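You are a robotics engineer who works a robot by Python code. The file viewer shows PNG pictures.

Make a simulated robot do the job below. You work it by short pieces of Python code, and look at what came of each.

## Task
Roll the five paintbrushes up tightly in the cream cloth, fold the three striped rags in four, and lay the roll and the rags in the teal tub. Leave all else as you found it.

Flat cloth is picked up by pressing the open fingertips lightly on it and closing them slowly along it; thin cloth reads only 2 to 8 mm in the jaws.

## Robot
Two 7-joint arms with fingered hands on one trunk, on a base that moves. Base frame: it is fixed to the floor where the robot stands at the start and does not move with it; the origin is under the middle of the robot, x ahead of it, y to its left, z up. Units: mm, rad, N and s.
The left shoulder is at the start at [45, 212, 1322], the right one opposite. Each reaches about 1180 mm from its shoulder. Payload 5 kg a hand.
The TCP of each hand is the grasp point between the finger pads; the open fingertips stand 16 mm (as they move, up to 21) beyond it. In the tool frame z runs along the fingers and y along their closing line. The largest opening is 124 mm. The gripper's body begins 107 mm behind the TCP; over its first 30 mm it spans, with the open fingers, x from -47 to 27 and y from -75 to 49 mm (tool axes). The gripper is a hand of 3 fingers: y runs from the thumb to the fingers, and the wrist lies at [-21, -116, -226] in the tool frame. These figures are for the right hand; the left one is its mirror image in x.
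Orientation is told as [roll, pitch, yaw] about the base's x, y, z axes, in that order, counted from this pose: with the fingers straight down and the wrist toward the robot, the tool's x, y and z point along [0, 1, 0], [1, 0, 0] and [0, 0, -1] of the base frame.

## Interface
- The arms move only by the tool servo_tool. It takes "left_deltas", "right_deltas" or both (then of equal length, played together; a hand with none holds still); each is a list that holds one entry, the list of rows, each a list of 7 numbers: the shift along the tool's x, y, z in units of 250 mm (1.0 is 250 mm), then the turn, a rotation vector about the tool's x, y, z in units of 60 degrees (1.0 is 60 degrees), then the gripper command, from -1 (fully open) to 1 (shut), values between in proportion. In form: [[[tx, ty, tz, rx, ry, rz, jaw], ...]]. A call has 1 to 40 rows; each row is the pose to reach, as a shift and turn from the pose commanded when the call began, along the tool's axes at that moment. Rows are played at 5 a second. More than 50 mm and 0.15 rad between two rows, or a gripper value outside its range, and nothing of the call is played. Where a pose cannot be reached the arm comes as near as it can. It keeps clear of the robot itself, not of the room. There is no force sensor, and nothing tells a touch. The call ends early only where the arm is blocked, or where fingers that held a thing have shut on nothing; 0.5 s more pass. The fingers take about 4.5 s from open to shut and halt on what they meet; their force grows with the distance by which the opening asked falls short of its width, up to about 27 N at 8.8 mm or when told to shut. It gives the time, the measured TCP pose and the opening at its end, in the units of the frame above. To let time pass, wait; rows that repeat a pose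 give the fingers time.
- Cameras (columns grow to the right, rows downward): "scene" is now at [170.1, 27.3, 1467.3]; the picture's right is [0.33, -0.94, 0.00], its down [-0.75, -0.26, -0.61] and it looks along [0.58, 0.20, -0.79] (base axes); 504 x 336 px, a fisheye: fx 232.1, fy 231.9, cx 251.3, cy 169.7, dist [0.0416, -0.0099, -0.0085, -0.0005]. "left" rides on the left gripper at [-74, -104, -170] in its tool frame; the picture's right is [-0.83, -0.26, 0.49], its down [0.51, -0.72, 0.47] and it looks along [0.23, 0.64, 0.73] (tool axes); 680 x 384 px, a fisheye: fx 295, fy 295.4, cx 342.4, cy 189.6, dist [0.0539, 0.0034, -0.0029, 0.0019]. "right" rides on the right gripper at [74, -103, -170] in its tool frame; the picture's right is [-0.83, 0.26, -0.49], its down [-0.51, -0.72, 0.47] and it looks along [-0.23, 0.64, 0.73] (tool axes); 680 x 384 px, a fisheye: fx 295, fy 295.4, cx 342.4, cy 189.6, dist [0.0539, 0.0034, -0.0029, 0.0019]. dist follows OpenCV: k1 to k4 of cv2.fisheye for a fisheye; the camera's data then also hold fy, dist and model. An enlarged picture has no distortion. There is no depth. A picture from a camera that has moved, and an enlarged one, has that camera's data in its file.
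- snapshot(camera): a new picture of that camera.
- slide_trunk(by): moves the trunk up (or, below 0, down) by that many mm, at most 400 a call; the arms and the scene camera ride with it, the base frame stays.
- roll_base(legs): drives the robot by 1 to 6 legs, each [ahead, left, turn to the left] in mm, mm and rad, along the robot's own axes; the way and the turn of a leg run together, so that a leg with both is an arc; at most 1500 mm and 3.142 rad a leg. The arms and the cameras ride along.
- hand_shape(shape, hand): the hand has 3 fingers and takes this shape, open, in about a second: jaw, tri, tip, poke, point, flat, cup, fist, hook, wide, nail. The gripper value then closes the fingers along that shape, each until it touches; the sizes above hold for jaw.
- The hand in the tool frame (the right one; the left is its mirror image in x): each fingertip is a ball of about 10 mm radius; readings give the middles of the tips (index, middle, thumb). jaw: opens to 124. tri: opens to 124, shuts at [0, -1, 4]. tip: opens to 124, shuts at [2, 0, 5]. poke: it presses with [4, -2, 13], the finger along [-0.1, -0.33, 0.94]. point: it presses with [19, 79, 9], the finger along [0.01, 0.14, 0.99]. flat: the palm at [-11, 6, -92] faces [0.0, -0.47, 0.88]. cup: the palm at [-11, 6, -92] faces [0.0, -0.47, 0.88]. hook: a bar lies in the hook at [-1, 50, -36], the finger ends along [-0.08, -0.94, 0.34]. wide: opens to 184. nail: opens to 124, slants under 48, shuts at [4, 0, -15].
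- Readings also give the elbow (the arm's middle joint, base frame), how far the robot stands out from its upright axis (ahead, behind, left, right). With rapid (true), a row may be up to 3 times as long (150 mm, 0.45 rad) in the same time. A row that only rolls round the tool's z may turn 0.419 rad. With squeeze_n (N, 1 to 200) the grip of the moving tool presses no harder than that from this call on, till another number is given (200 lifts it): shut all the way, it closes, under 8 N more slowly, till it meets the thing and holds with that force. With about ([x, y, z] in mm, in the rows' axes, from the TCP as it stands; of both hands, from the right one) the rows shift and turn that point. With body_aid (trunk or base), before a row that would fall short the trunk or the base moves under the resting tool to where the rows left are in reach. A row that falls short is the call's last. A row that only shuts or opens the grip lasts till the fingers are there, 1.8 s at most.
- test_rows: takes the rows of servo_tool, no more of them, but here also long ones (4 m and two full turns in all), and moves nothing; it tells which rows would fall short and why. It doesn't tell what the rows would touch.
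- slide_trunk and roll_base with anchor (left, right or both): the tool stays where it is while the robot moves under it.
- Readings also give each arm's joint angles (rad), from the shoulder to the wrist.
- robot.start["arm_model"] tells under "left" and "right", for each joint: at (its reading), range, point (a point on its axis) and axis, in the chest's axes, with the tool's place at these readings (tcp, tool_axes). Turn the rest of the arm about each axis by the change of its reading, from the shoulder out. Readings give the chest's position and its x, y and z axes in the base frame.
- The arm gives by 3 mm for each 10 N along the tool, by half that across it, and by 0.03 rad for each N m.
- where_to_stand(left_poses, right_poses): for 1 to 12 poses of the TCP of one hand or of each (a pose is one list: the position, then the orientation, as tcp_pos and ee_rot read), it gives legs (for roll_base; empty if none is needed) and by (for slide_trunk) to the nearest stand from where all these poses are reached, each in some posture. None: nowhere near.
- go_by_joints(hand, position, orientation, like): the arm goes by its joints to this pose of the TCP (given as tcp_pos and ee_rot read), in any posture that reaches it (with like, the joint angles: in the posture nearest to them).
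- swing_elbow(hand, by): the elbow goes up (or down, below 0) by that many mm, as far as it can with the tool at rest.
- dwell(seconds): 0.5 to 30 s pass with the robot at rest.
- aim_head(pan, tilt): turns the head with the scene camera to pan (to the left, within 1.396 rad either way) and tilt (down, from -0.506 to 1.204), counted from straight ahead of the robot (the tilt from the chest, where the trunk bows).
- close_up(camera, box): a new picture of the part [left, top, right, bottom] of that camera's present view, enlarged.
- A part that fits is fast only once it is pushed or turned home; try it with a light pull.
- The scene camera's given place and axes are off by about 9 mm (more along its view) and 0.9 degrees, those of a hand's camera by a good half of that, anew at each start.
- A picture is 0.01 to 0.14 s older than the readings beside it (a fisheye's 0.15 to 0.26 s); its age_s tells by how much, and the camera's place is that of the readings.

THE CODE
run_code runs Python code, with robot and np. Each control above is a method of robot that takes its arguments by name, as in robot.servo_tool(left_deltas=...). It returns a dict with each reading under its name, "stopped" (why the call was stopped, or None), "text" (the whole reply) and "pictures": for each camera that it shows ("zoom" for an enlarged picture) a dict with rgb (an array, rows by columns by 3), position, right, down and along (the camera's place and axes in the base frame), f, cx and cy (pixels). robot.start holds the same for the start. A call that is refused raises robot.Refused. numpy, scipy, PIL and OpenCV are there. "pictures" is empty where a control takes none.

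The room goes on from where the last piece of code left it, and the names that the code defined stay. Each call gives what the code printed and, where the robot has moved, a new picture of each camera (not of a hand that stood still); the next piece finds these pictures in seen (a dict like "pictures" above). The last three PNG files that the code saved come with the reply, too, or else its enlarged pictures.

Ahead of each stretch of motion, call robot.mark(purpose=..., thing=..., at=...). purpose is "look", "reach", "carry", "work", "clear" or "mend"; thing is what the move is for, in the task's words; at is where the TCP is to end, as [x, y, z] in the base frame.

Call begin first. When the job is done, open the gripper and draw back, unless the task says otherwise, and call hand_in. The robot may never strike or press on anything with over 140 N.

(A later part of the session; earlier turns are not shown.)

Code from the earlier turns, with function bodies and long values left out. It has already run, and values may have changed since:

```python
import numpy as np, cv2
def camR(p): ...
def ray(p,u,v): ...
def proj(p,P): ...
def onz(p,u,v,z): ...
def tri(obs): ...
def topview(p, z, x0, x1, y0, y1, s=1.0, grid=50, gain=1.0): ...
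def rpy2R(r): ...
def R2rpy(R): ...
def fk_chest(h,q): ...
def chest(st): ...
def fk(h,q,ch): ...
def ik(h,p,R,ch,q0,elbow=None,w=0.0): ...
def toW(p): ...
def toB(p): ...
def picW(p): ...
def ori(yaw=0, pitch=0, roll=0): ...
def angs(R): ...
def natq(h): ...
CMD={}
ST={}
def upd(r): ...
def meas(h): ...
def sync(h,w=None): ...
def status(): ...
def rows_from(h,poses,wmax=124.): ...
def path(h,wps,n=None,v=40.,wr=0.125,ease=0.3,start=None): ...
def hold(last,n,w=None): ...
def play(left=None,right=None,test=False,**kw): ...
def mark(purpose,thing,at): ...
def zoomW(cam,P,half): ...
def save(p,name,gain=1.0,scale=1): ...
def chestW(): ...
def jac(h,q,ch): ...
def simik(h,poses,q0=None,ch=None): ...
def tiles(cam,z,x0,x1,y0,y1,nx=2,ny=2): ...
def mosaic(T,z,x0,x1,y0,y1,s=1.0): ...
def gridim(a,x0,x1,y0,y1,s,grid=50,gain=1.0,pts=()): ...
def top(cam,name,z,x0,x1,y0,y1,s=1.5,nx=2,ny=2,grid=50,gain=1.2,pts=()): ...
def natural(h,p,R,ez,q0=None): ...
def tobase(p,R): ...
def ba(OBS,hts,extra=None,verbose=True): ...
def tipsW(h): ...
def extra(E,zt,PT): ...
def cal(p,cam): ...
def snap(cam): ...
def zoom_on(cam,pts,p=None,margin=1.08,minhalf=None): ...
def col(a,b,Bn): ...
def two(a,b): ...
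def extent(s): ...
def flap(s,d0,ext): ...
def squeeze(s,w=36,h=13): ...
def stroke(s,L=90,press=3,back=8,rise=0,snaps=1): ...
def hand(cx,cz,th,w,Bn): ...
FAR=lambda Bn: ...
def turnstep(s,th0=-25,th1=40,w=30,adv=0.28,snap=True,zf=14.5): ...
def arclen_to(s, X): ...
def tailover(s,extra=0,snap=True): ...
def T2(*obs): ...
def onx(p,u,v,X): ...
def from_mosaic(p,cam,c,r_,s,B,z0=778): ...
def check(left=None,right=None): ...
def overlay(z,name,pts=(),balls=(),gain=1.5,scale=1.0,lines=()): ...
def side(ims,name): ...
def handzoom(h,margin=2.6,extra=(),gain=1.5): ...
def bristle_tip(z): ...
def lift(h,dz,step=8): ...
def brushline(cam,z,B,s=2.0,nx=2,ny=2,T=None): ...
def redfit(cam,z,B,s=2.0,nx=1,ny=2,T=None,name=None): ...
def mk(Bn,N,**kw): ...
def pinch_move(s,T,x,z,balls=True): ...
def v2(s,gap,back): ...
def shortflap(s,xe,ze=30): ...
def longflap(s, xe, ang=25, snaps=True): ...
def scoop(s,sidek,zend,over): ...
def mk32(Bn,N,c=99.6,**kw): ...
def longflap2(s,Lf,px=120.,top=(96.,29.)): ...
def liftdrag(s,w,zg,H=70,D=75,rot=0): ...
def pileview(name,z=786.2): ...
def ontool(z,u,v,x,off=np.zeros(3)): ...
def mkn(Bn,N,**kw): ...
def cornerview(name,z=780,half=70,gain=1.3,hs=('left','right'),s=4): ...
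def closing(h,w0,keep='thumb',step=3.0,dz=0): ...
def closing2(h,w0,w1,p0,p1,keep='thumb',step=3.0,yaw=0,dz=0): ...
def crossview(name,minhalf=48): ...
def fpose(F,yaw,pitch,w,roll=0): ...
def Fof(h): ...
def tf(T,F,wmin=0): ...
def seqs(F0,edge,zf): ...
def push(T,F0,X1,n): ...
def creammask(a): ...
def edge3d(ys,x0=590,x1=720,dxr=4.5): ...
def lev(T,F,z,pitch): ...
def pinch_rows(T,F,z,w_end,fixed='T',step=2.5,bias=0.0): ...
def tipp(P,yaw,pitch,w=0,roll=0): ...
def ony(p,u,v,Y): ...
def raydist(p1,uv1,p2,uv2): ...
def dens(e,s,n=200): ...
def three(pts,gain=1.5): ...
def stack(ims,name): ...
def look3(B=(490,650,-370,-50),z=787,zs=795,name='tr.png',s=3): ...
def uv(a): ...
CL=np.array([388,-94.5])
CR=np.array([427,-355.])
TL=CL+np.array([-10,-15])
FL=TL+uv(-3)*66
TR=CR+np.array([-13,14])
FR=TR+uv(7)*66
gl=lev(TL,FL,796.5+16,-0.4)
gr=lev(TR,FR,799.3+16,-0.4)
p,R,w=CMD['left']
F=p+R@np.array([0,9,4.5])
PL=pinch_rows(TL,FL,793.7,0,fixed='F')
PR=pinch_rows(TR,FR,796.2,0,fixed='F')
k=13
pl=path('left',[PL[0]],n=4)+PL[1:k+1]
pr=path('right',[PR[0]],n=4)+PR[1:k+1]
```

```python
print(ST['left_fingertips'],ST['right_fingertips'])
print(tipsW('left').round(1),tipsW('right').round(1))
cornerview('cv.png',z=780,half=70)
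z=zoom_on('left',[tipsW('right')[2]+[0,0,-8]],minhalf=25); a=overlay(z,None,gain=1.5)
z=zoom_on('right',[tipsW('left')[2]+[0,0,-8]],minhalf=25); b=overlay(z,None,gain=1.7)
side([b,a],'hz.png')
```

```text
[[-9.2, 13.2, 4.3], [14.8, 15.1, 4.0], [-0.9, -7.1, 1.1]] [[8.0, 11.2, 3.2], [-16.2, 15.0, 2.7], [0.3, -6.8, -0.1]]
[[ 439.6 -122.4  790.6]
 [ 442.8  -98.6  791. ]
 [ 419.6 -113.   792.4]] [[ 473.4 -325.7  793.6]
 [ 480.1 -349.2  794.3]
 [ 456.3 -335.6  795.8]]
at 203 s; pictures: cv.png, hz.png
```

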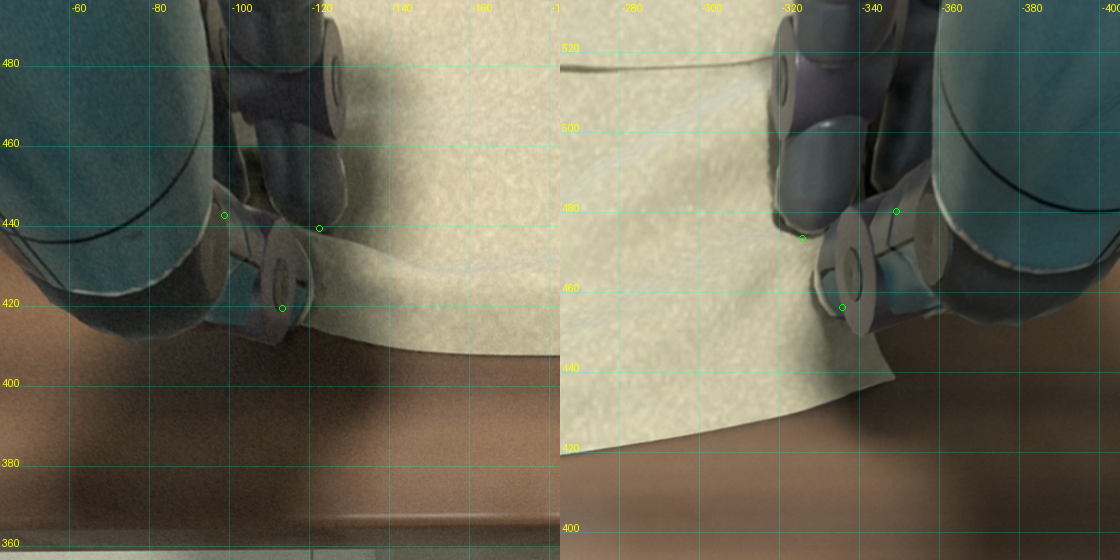

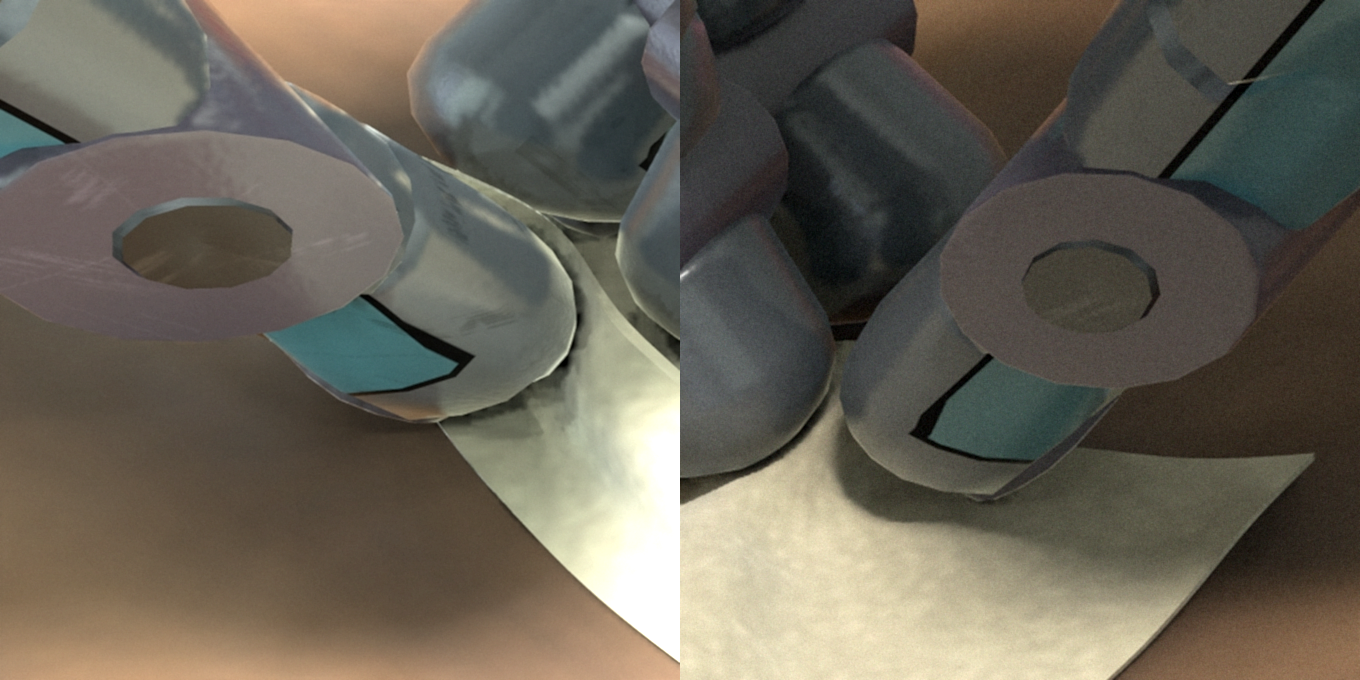

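```python
pl=PL[k+1:]+hold(PL[-1],2)
TR=np.array([417,-338.]); FR=TR+uv(7)*66
gr=lev(TR,FR,799.3+9,-0.4)
p,R,w=CMD['right']
pr=[[p+[0,0,5],R,w],[p+[0,0,10],R,w+2]]; pr+=path('right',[gr],n=len(pl)-2,start=pr[-1])
mark('mend','near-right corner of the cream cloth',gr[0])
r=play(left=pl,right=pr); status()
print(ST['left_fingertips'],ST['right_fingertips'])
cornerview('cv.png',z=780,half=70)
crossview('hz.png',minhalf=45)
```

```text
left W [ 434.1 -113.4  794.7] ypr [-3.1 -4.4 -0.1] w 4.0 | cmd-meas [ 0.3  0.9 -1.7] [ 0.  -0.2  0.1] elbow [268. 349. 921.] q [0.81, 0.36, -1.34, 2.12, -0.14, -1.71, 1.33]
right W [ 450.5 -334.2  808. ] ypr [ 7.  -0.5  0.3] w 47.5 | cmd-meas [-0.8  0.2  0.3] [-0.3  0.1 -0. ] elbow [ -70. -542.  998.] q [-0.0, 0.81, -0.05, 2.24, 0.53, -1.09, 0.37]
t 204.7 stopped None trunk [-509.0, 54.0]
[[-6.0, 11.5, 3.6], [15.4, 6.6, 2.1], [-0.2, -4.6, 1.2]] [[8.5, 33.5, 5.0], [-15.3, 33.3, 5.8], [-1.0, -33.6, 3.1]]
at 205 s; pictures: scene, right, left, cv.png, hz.png
```

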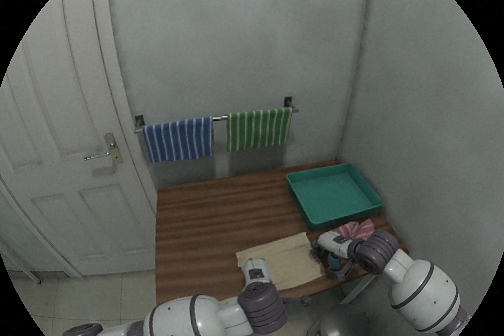

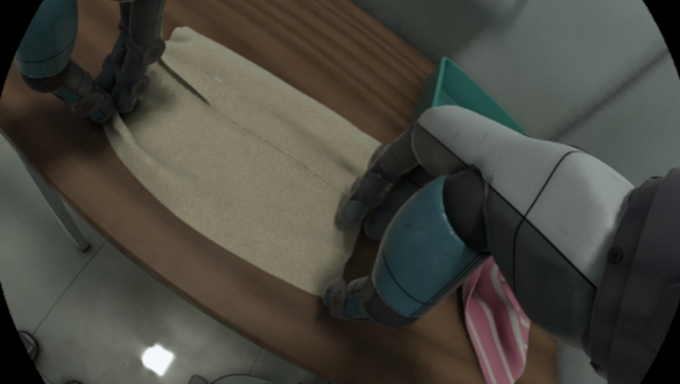

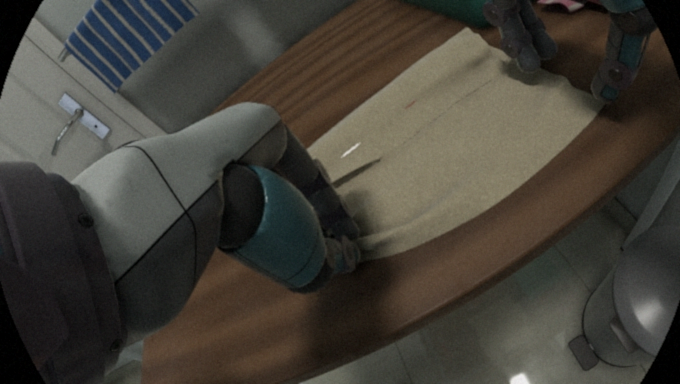

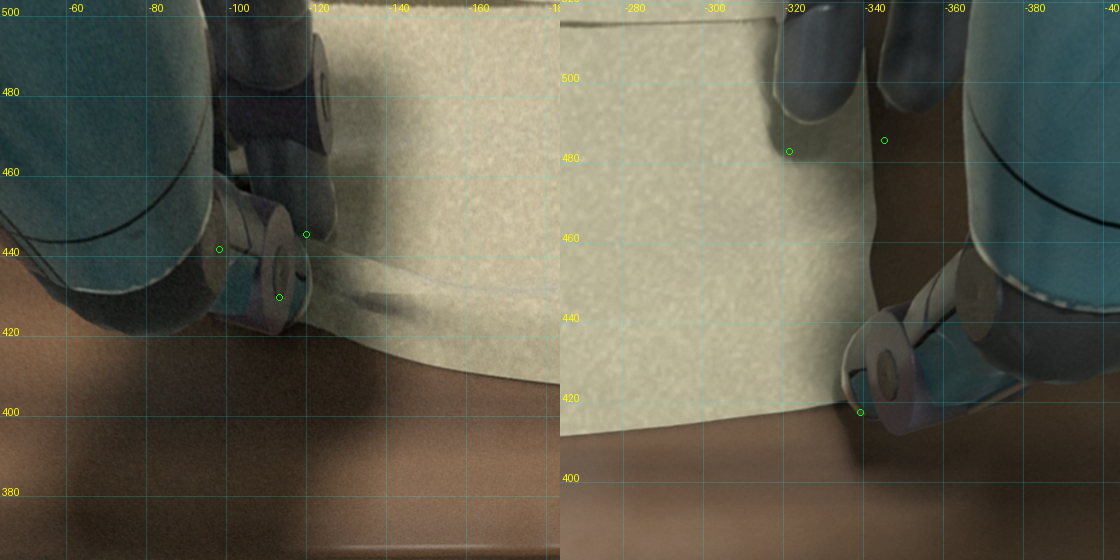

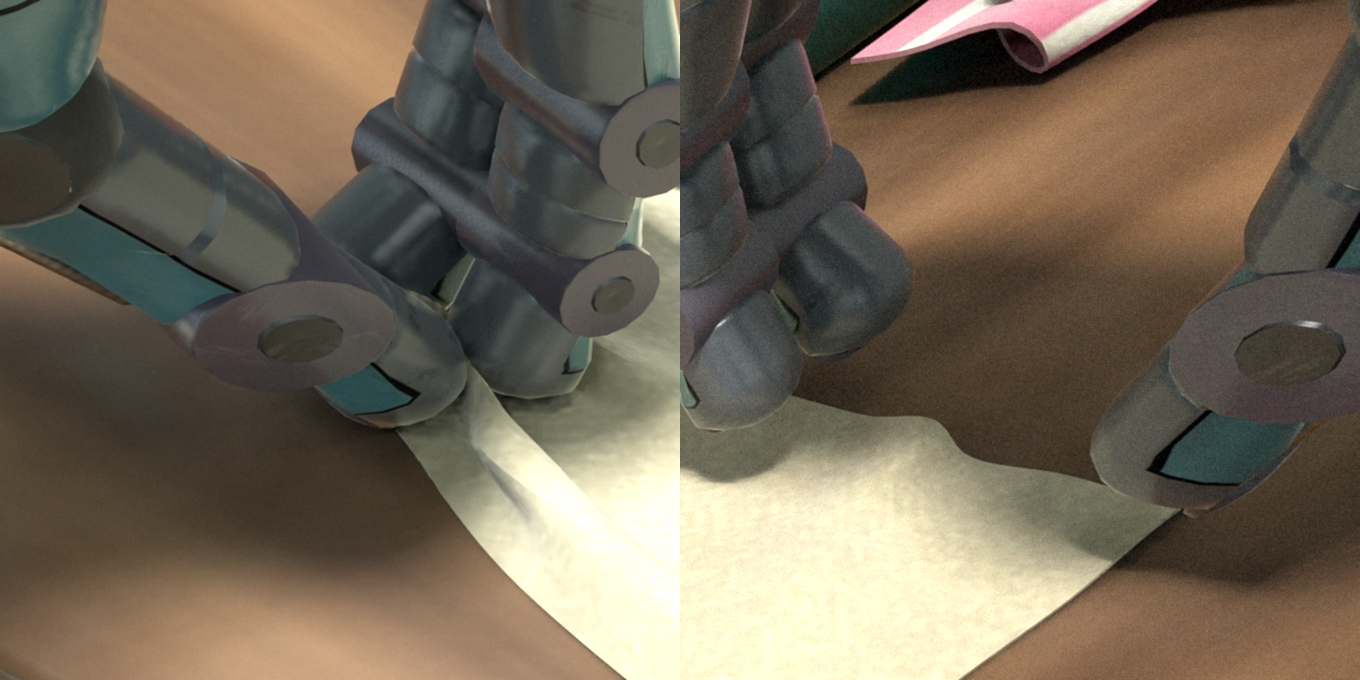

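```python
TR=np.array([411,-333.]); FR=TR+uv(7)*66
PR=pinch_rows(TR,FR,797.3,0,fixed='F',bias=-0.3)
k=7
pr=path('right',[PR[0]],n=3)+PR[1:k+1]
mark('mend','near-right corner of the cream cloth',PR[-1][0])
r=play(right=pr); status()
print(ST['right_fingertips'])
a=overlay(zoom_on('left',[meas('right')[0]+[0,0,-10]],minhalf=45),None,gain=1.6)
side([a,handzoom('right')],'hz.png')
```

```text
left W [ 434.2 -113.2  794.7] ypr [-3.1 -4.4 -0.1] w 4.0 | cmd-meas [ 0.3  0.7 -1.7] [ 0.  -0.2  0.1] elbow [268. 348. 922.] q [0.81, 0.36, -1.34, 2.12, -0.14, -1.71, 1.33]
right W [ 453.1 -328.   798.7] ypr [ 7.  -2.1  0.2] w 29.5 | cmd-meas [-0.8  0.  -1.9] [-0.3  0.2  0. ] elbow [ -75. -534.  991.] q [-0.01, 0.79, -0.06, 2.24, 0.48, -1.05, 0.37]
t 207.3 stopped None trunk [-509.0, 54.0]
[[9.2, 24.2, 5.2], [-16.7, 24.2, 4.6], [-0.1, -23.6, 3.1]]
at 207 s; pictures: scene, right, hz.png
```

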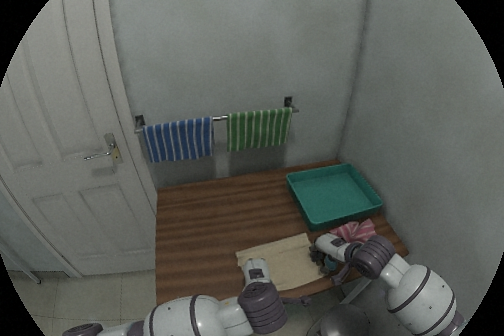

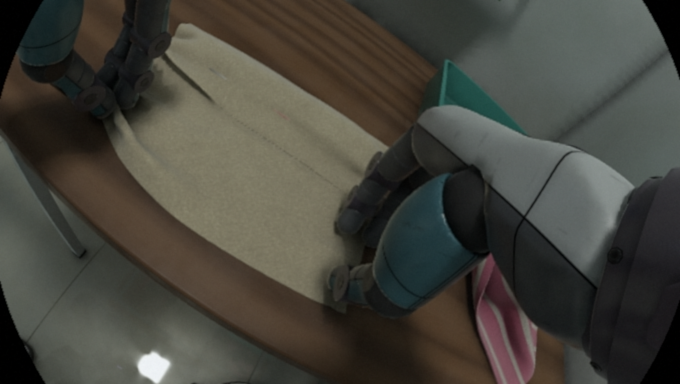

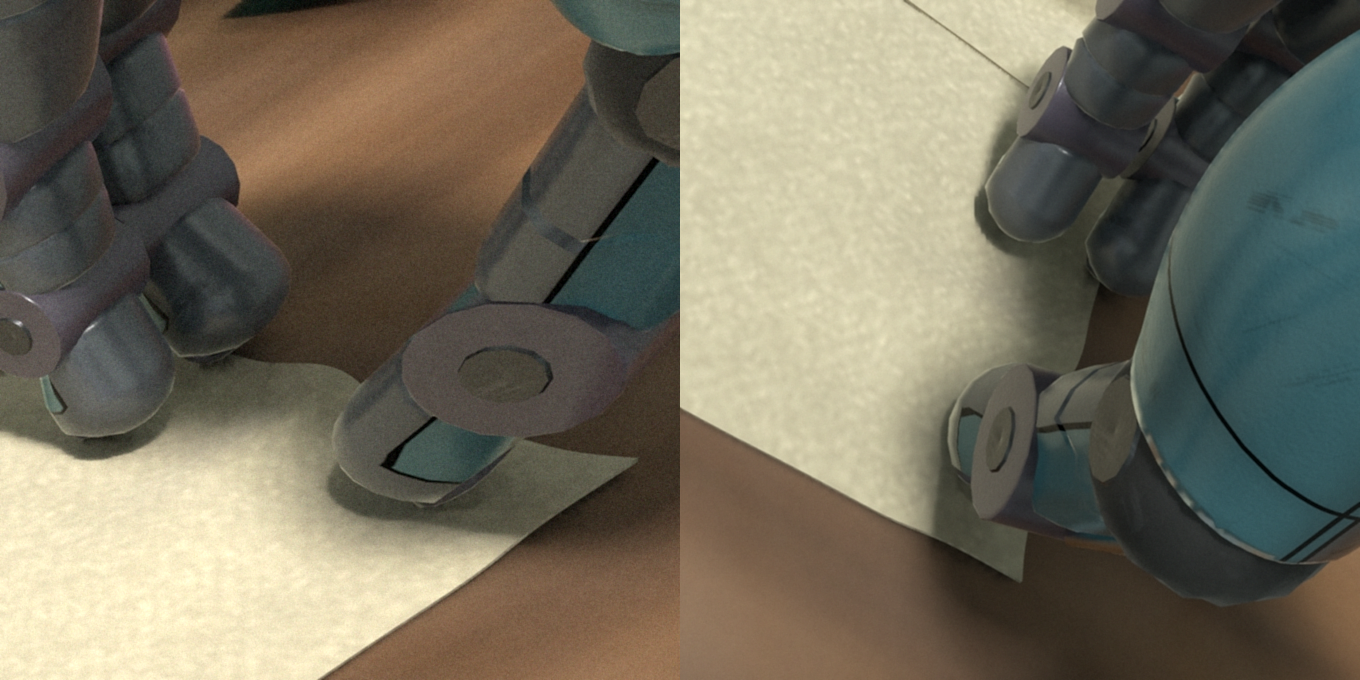

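```python
p,R,w=CMD['right']; TR=p[:2]-uv(7)*(w+19)/2; FR=p[:2]+uv(7)*(w+19)/2
PR=pinch_rows(TR,FR,796.3,0,fixed='T')
k=7
mark('mend','near-right corner of the cream cloth',PR[-1][0])
r=play(right=PR[:k+1]); status()
print(ST['right_fingertips'],len(PR))
a=overlay(zoom_on('left',[meas('right')[0]+[0,0,-10]],minhalf=45),None,gain=1.6)
side([a,handzoom('right')],'hz.png')
```

```text
left W [ 434.3 -113.2  794.7] ypr [-3.1 -4.4 -0.1] w 4.0 | cmd-meas [ 0.2  0.7 -1.7] [ 0.  -0.2  0.1] elbow [268. 348. 922.] q [0.81, 0.36, -1.34, 2.12, -0.14, -1.71, 1.33]
right W [ 444.  -329.3  796. ] ypr [ 7.  -4.3 -0.1] w 11.2 | cmd-meas [-0.3  0.3 -0.4] [ 0.1 -0.   0. ] elbow [ -95. -530.  993.] q [-0.07, 0.78, -0.03, 2.25, 0.45, -0.99, 0.37]
t 209.4 stopped None trunk [-509.0, 54.0]
[[8.0, 9.7, 3.1], [-15.6, 12.4, 2.7], [0.2, -6.5, 0.1]] 13
at 209 s; pictures: scene, right, hz.png
```

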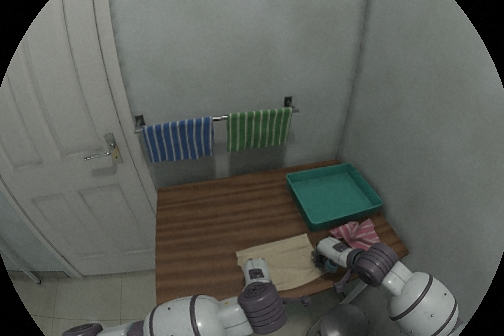

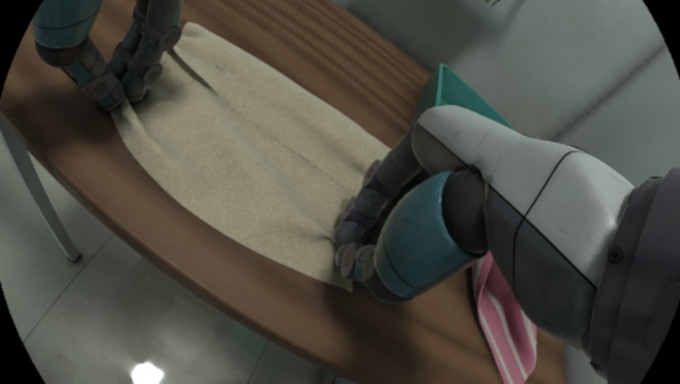

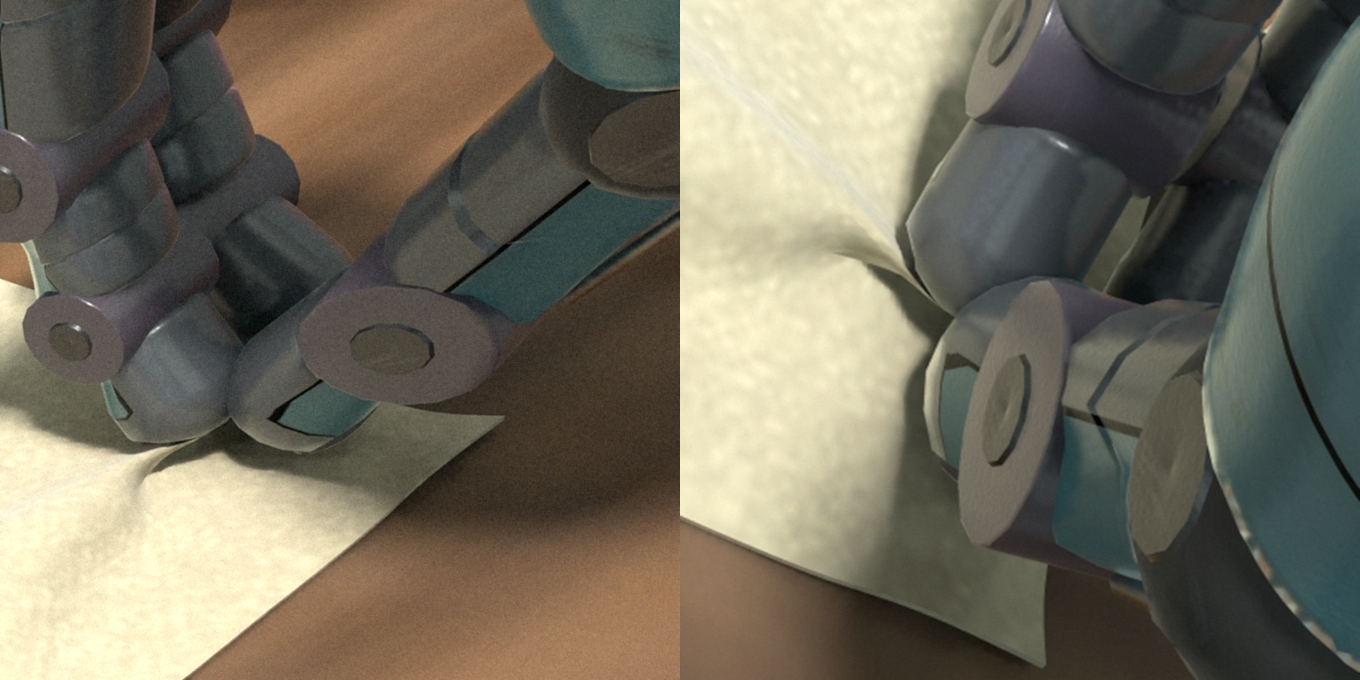

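```python
rows=PR[k+1:]+hold(PR[-1],2)
r=play(right=rows); status()
print(ST['right_fingertips'])
a=overlay(zoom_on('left',[meas('right')[0]+[0,0,-10]],minhalf=45),None,gain=1.6)
side([a,handzoom('right')],'hz.png')
B=(350,630,-380,-50)
gridim(mosaic(tiles('scene',783,*B,2,2),783,*B,3),*B,3,gain=1.25,grid=20,pts=tipsW('right')).save('c.png')
```

```text
left W [ 434.2 -113.2  794.6] ypr [-3.1 -4.4 -0.1] w 4.0 | cmd-meas [ 0.3  0.7 -1.6] [ 0.  -0.2  0.1] elbow [268. 349. 921.] q [0.81, 0.36, -1.34, 2.12, -0.14, -1.71, 1.33]
right W [ 437.5 -329.7  796.3] ypr [ 7.  -4.5  0.1] w 3.8 | cmd-meas [ 0.2 -0.  -0.7] [-0.1 -0.1  0. ] elbow [-104. -530.  996.] q [-0.1, 0.78, -0.02, 2.26, 0.45, -0.98, 0.37]
t 211.3 stopped None trunk [-509.0, 54.0]
[[9.8, 7.5, 2.7], [-15.0, 5.3, 2.2], [0.3, -3.0, 0.0]]
at 211 s; pictures: scene, right, hz.png, c.png
```

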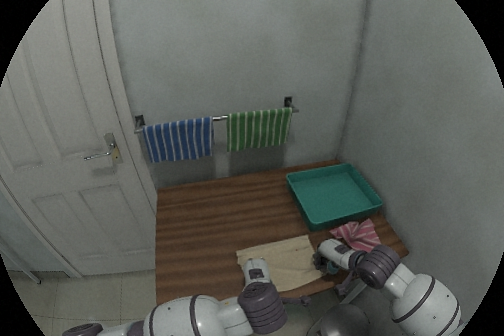

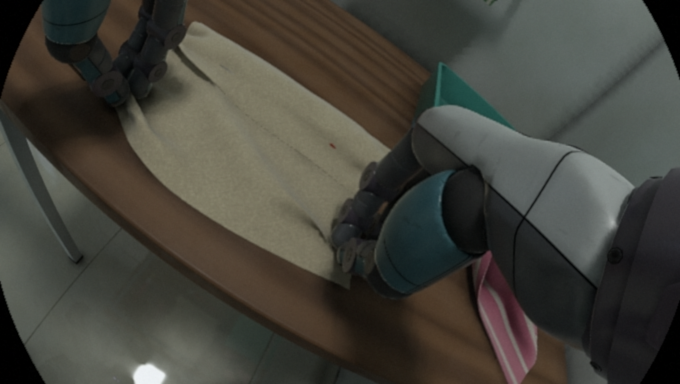

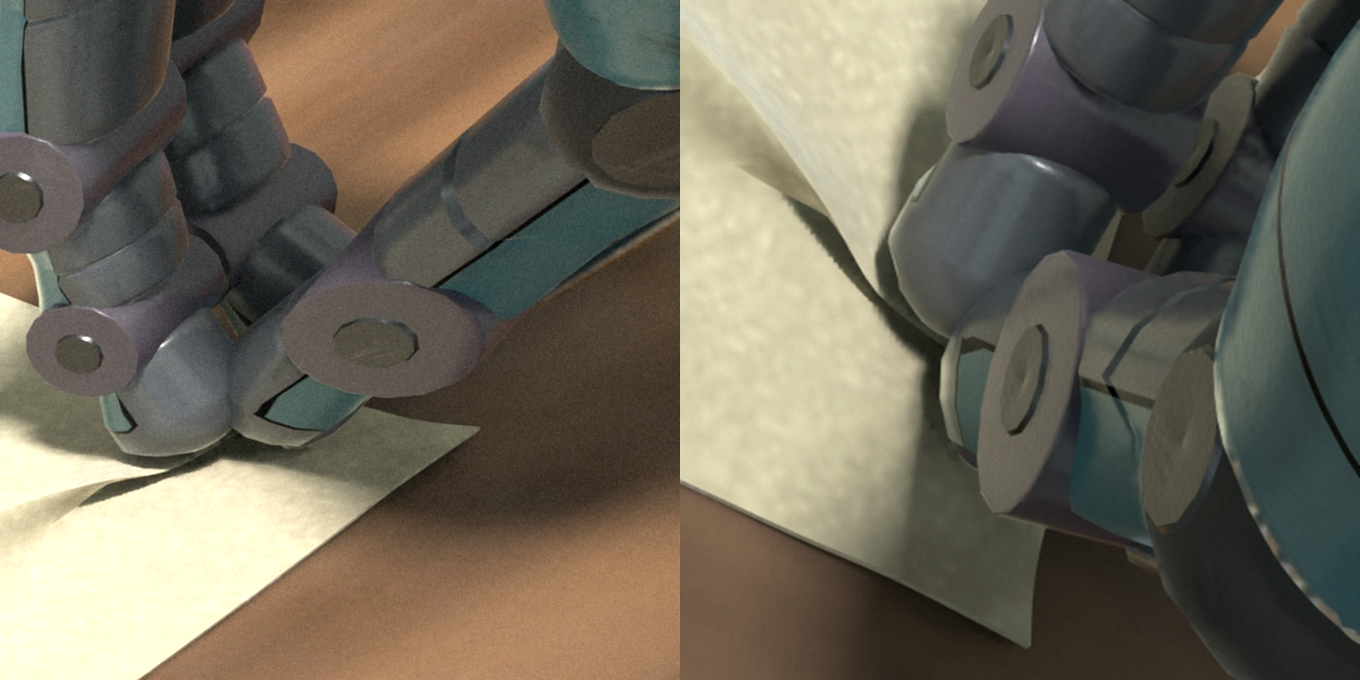

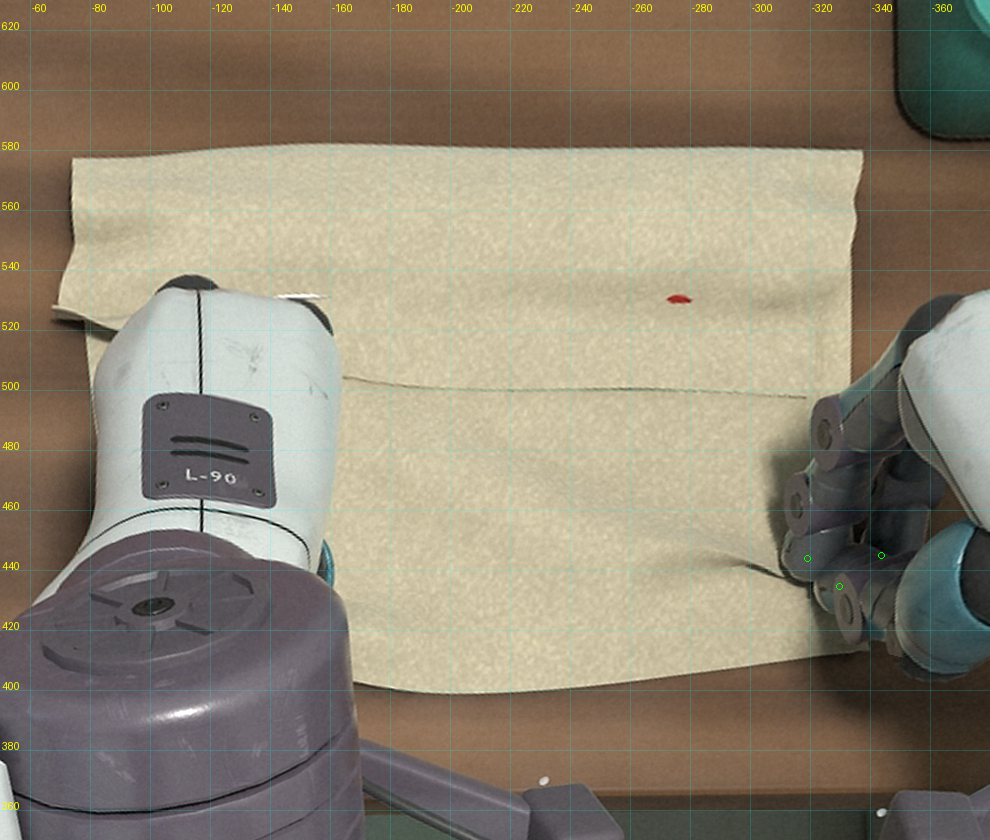

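```python
pl=path('left',[[CMD['left'][0]+[3,2,20],CMD['left'][1],0]],n=5); pr=path('right',[[CMD['right'][0]+[3,0,20],CMD['right'][1],0]],n=5)
mark('work','near flap of the cream cloth',pr[-1][0])
r=play(left=pl,right=pr); status()
print(ST['left_fingertips'],ST['right_fingertips'])
crossview('hz.png',minhalf=50)
```

```text
left W [ 437.7 -111.   813.2] ypr [-3.1 -4.4  0. ] w 4.0 | cmd-meas [-0.3  0.6 -0.2] [-0.  -0.2  0.1] elbow [273. 346. 924.] q [0.82, 0.36, -1.32, 2.15, -0.13, -1.75, 1.3]
right W [ 440.9 -329.7  815.3] ypr [ 7.  -4.4  0.1] w 2.5 | cmd-meas [-0.3  0.   0.3] [-0.1 -0.2  0. ] elbow [ -97. -537. 1000.] q [-0.08, 0.8, -0.0, 2.29, 0.48, -1.02, 0.38]
t 212.8 stopped None trunk [-509.0, 54.0]
[[-6.0, 11.5, 3.6], [15.4, 6.6, 2.1], [-0.2, -4.6, 1.2]] [[9.3, 7.6, 3.5], [-15.3, 5.8, 3.8], [0.0, -5.2, 1.5]]
at 213 s; pictures: scene, right, left, hz.png
```

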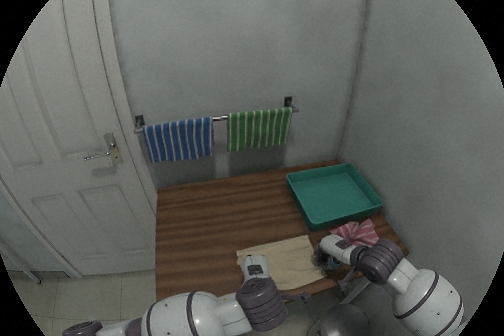

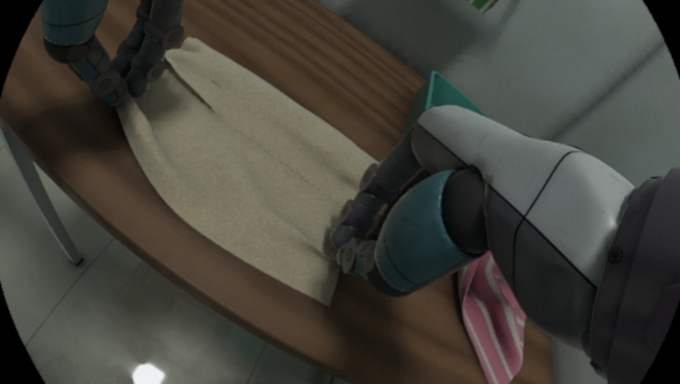

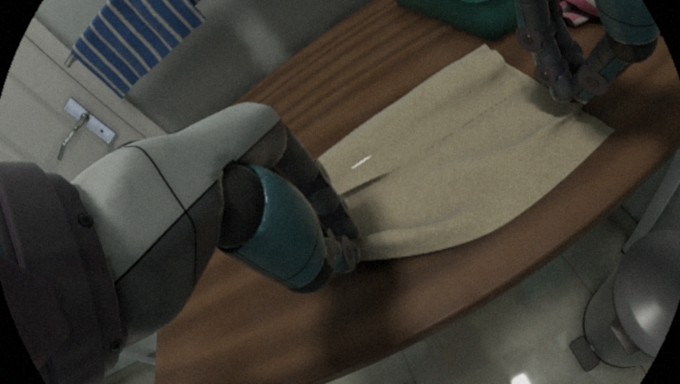

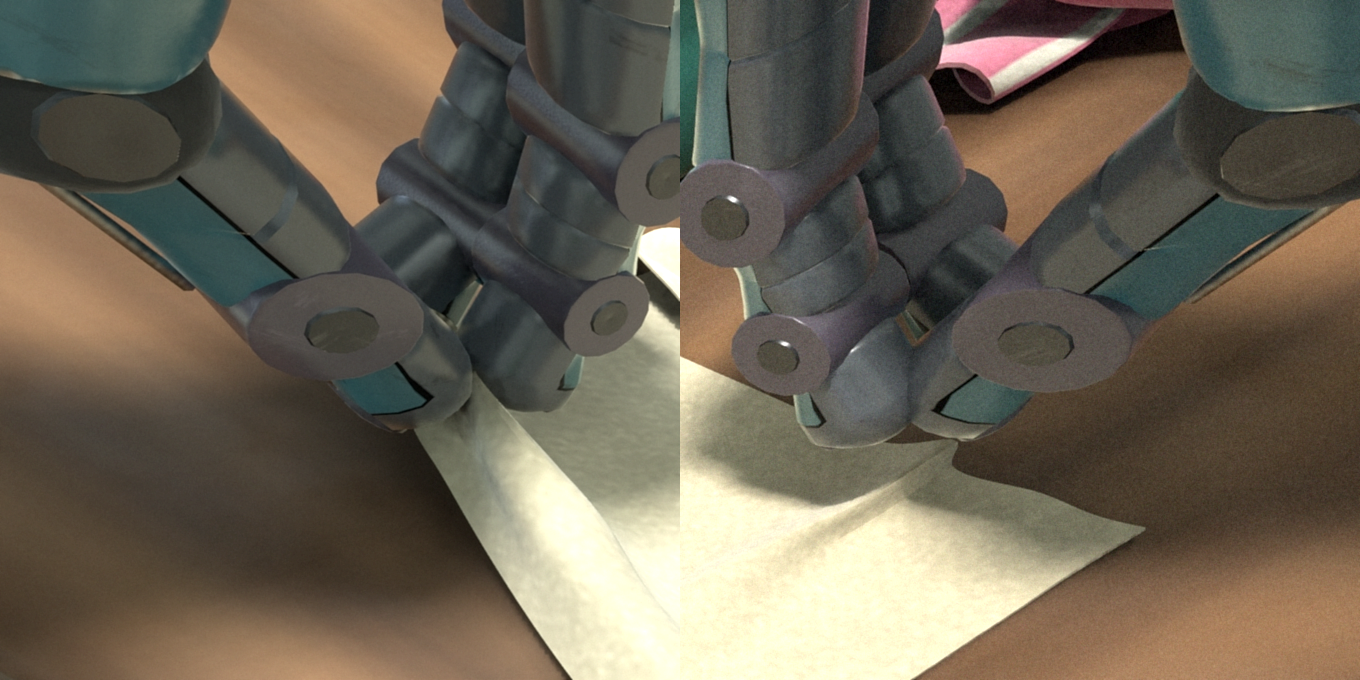

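```python
B=(380,520,-380,-240)
a=gridim(mosaic(tiles('right',782,*B,1,1),782,*B,4),*B,4,gain=1.5,grid=20,pts=tipsW('right'))
b=gridim(mosaic(tiles('left',780,*B,1,1),780,*B,4),*B,4,gain=1.5,grid=20)
c=gridim(mosaic(tiles('scene',780,*B,1,1),780,*B,4),*B,4,gain=1.25,grid=20)
side([a,b,c],'tr.png')
```

```text
at 213 s; pictures: tr.png
```

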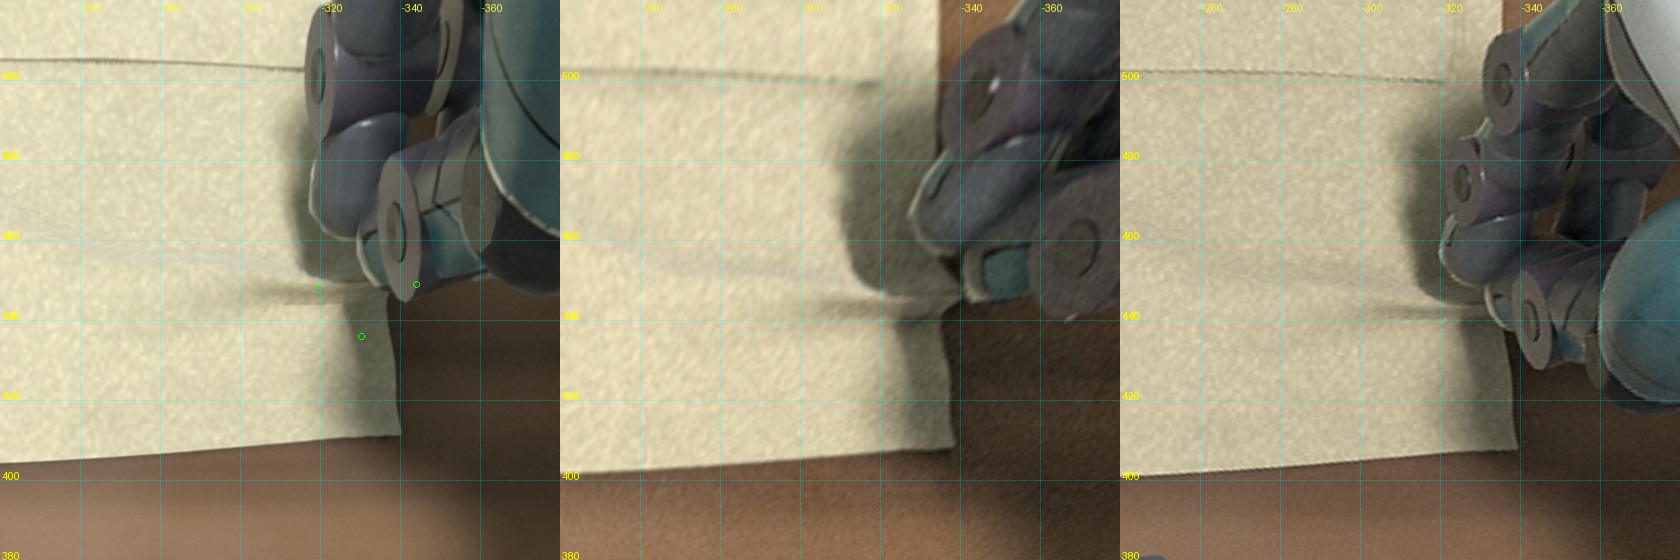

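```python
def pinch2(T,F,zs,Ds,ws,fixed='F',step=2.5,w_end=0):
    T=np.asarray(T,float); F=np.asarray(F,float); L=np.linalg.norm(F-T); u=(F-T)/L; out=[]
    n=int(np.ceil((L-19-w_end)/step))
    for w in np.linspace(L-19,w_end,n+1):
        s=w+19; D=np.interp(w,ws,Ds); z=np.interp(w,ws,zs)
        t,f={'T':(T,T+u*s),'F':(F-u*s,F),None:((T+F)/2-u*s/2,(T+F)/2+u*s/2)}[fixed]
        out.append(lev(t,f,z,np.degrees(np.arcsin(D/max(s,34)))))
    return out
TR=np.array([402,-323.]); FR=np.array([466,-320.])
PR=pinch2(TR,FR,[796.2,796.2,796.3,796.3],[-3.0,-3.2,-4.2,-4.8],[0,15,30,45])
k=8
g=PR[0]
pr=path('right',[[g[0]+[0,0,14],g[1],g[2]]],n=8); pr+=path('right',[g],n=4,start=pr[-1]); pr+=PR[1:k+1]
check(None,pr)
mark('mend','near-right corner of the cream cloth',PR[-1][0])
r=play(right=pr); status()
print(ST['right_fingertips'],len(PR))
a=overlay(zoom_on('left',[meas('right')[0]+[0,0,-10]],minhalf=45),None,gain=1.6)
side([a,handzoom('right')],'hz.png')
```

```text
right rows 20 err 0.0 0.0 elbow min [-109. -535.  974.] max [ -98. -507.  999.] end [-103. -507.  974.] margin [1.06, 1.12, 2.53, 0.2, 2.4, 0.94, 2.56]
left W [ 437.3 -110.7  812.8] ypr [-3.1 -4.4  0. ] w 4.0 | cmd-meas [0.1 0.3 0.2] [-0.  -0.2  0.1] elbow [273. 346. 924.] q [0.82, 0.36, -1.32, 2.15, -0.13, -1.75, 1.3]
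right W [ 444.1 -320.4  799.8] ypr [ 2.4 -4.7  0.1] w 26.8 | cmd-meas [-0.6 -0.7 -3.5] [-0.1 -0.3  0.3] elbow [-100. -508.  974.] q [-0.07, 0.72, -0.03, 2.28, 0.36, -1.05, 0.43]
t 217.3 stopped None trunk [-509.0, 54.0]
[[7.9, 23.3, 5.2], [-14.7, 22.2, 4.7], [0.3, -22.8, 2.4]] 20
at 218 s; pictures: scene, right, hz.png
```

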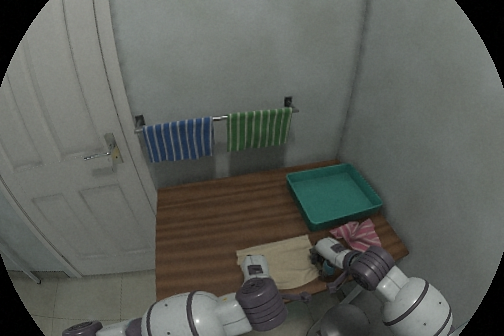

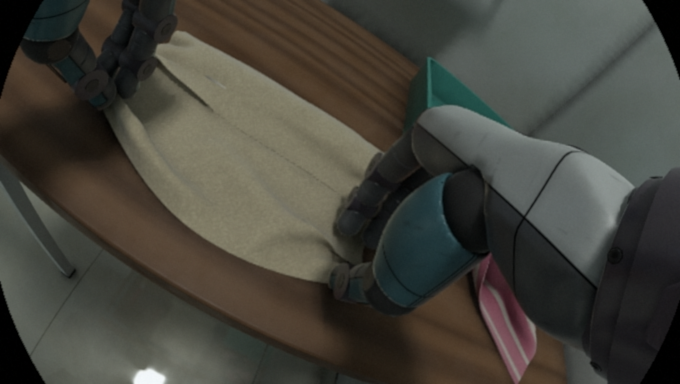

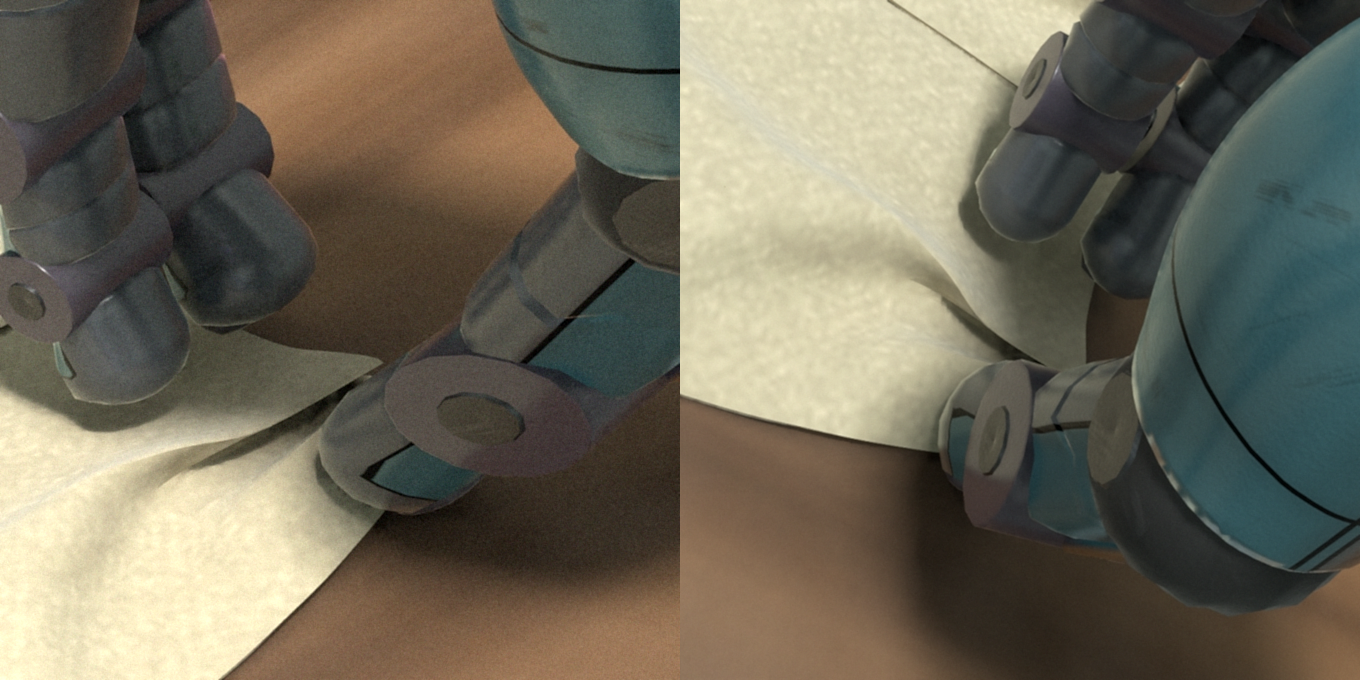

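```python
zl=zoom_on('left',[meas('right')[0]+[0,0,-10]],minhalf=45)
for Y in (-334,-337,-340): print(ony(zl,383,360,Y).round(1))
print(tipsW('right').round(1))
zr=zoom_on('right',[(440,-325,788)],minhalf=35); zs=zoom_on('scene',[(440,-325,788)],minhalf=28); zl=zoom_on('left',[(436,-325,788)],minhalf=30)
side([overlay(zl,None,gain=1.7),overlay(zr,None,gain=1.6),overlay(zs,None,gain=1.4,scale=1.35)],'hz.png')
```

```text
[ 439.8 -334.   784.6]
[ 442.2 -337.   781. ]
[ 444.5 -340.   777.3]
[[ 467.4 -311.5  796.5]
 [ 467.2 -334.1  796.9]
 [ 421.6 -321.   795.5]]
at 218 s; pictures: none, as the robot has not moved
```

View /workdir/runs/start0/hz.png

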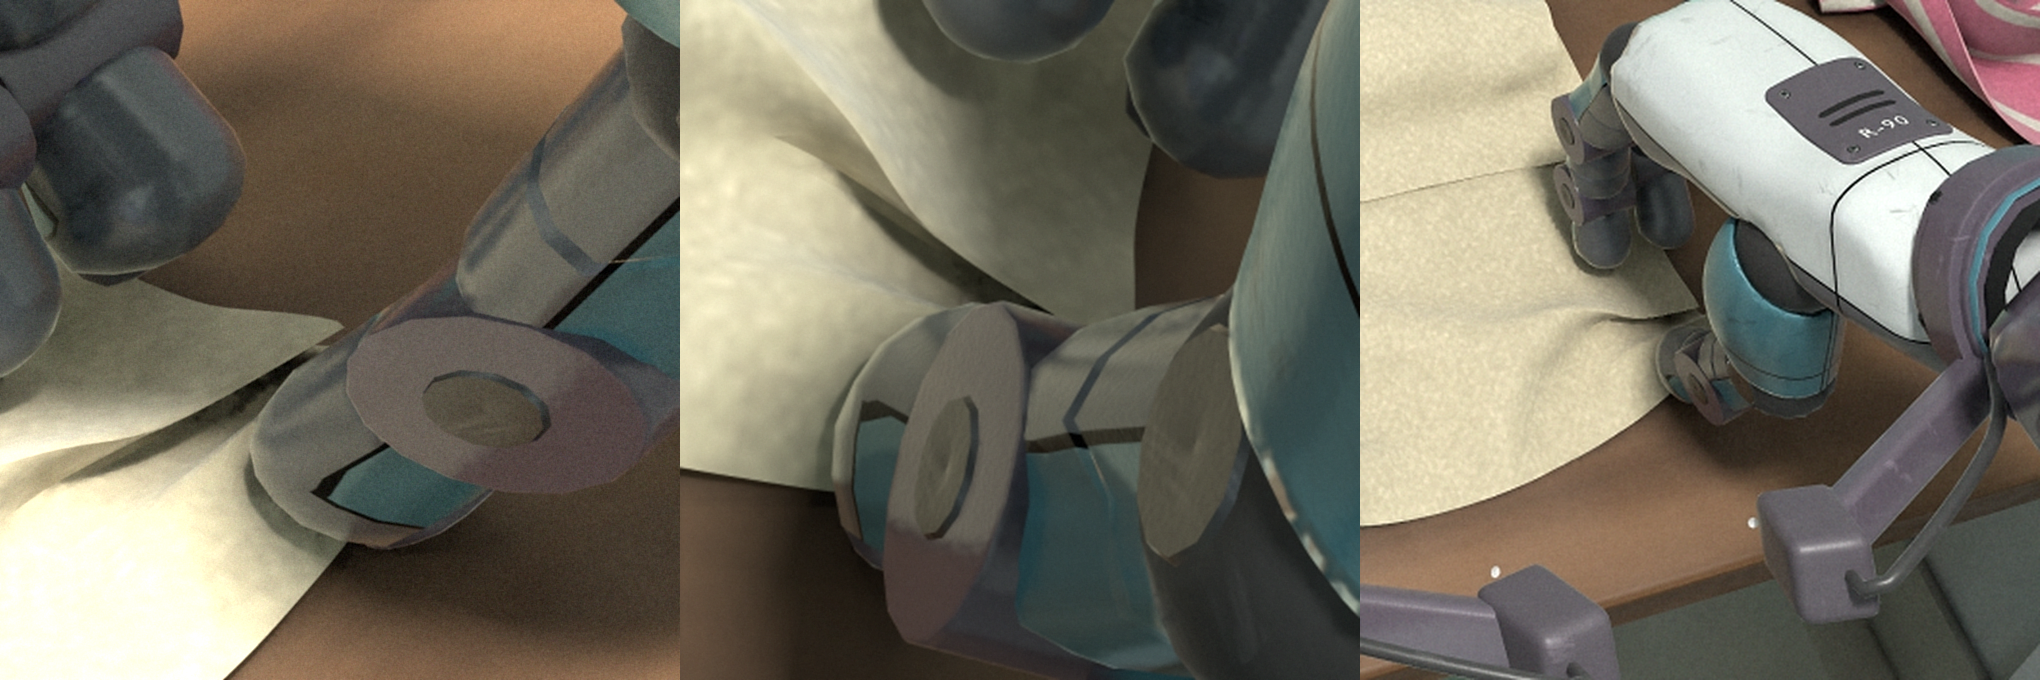

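```python
p,R,w=CMD['right']; u=np.array([64,3.])/np.hypot(64,3)
T=p[:2]-u*(w+19)/2; F=p[:2]+u*(w+19)/2
PR=pinch2(T,F,[796.8,796.8,797,797],[-2.6,-2.6,-3.0,-4],[0,15,22,27])
k=4
r=play(right=PR[1:k+1]); status()
print(ST['right_fingertips'],len(PR),PR[k][2])
zr=zoom_on('right',[(450,-325,788)],minhalf=35); zl=zoom_on('left',[(446,-325,788)],minhalf=32)
side([overlay(zl,None,gain=1.7),overlay(zr,None,gain=1.6)],'hz.png')
```

```text
left W [ 437.9 -111.1  813.1] ypr [-3.1 -4.4  0. ] w 4.0 | cmd-meas [-0.4  0.6 -0.1] [-0.  -0.2  0.1] elbow [273. 346. 924.] q [0.82, 0.36, -1.32, 2.15, -0.13, -1.75, 1.3]
right W [ 448.7 -321.   796.9] ypr [ 2.4 -4.2  0.3] w 13.8 | cmd-meas [-0.5  0.2 -0.1] [-0.3 -0.2  0.3] elbow [ -93. -508.  972.] q [-0.05, 0.72, -0.04, 2.27, 0.37, -1.06, 0.43]
t 218.8 stopped None trunk [-509.0, 54.0]
[[8.3, 11.3, 3.4], [-14.9, 12.6, 2.6], [1.3, -6.2, 0.5]] 12 16.60483775947145
at 219 s; pictures: scene, right, hz.png
```

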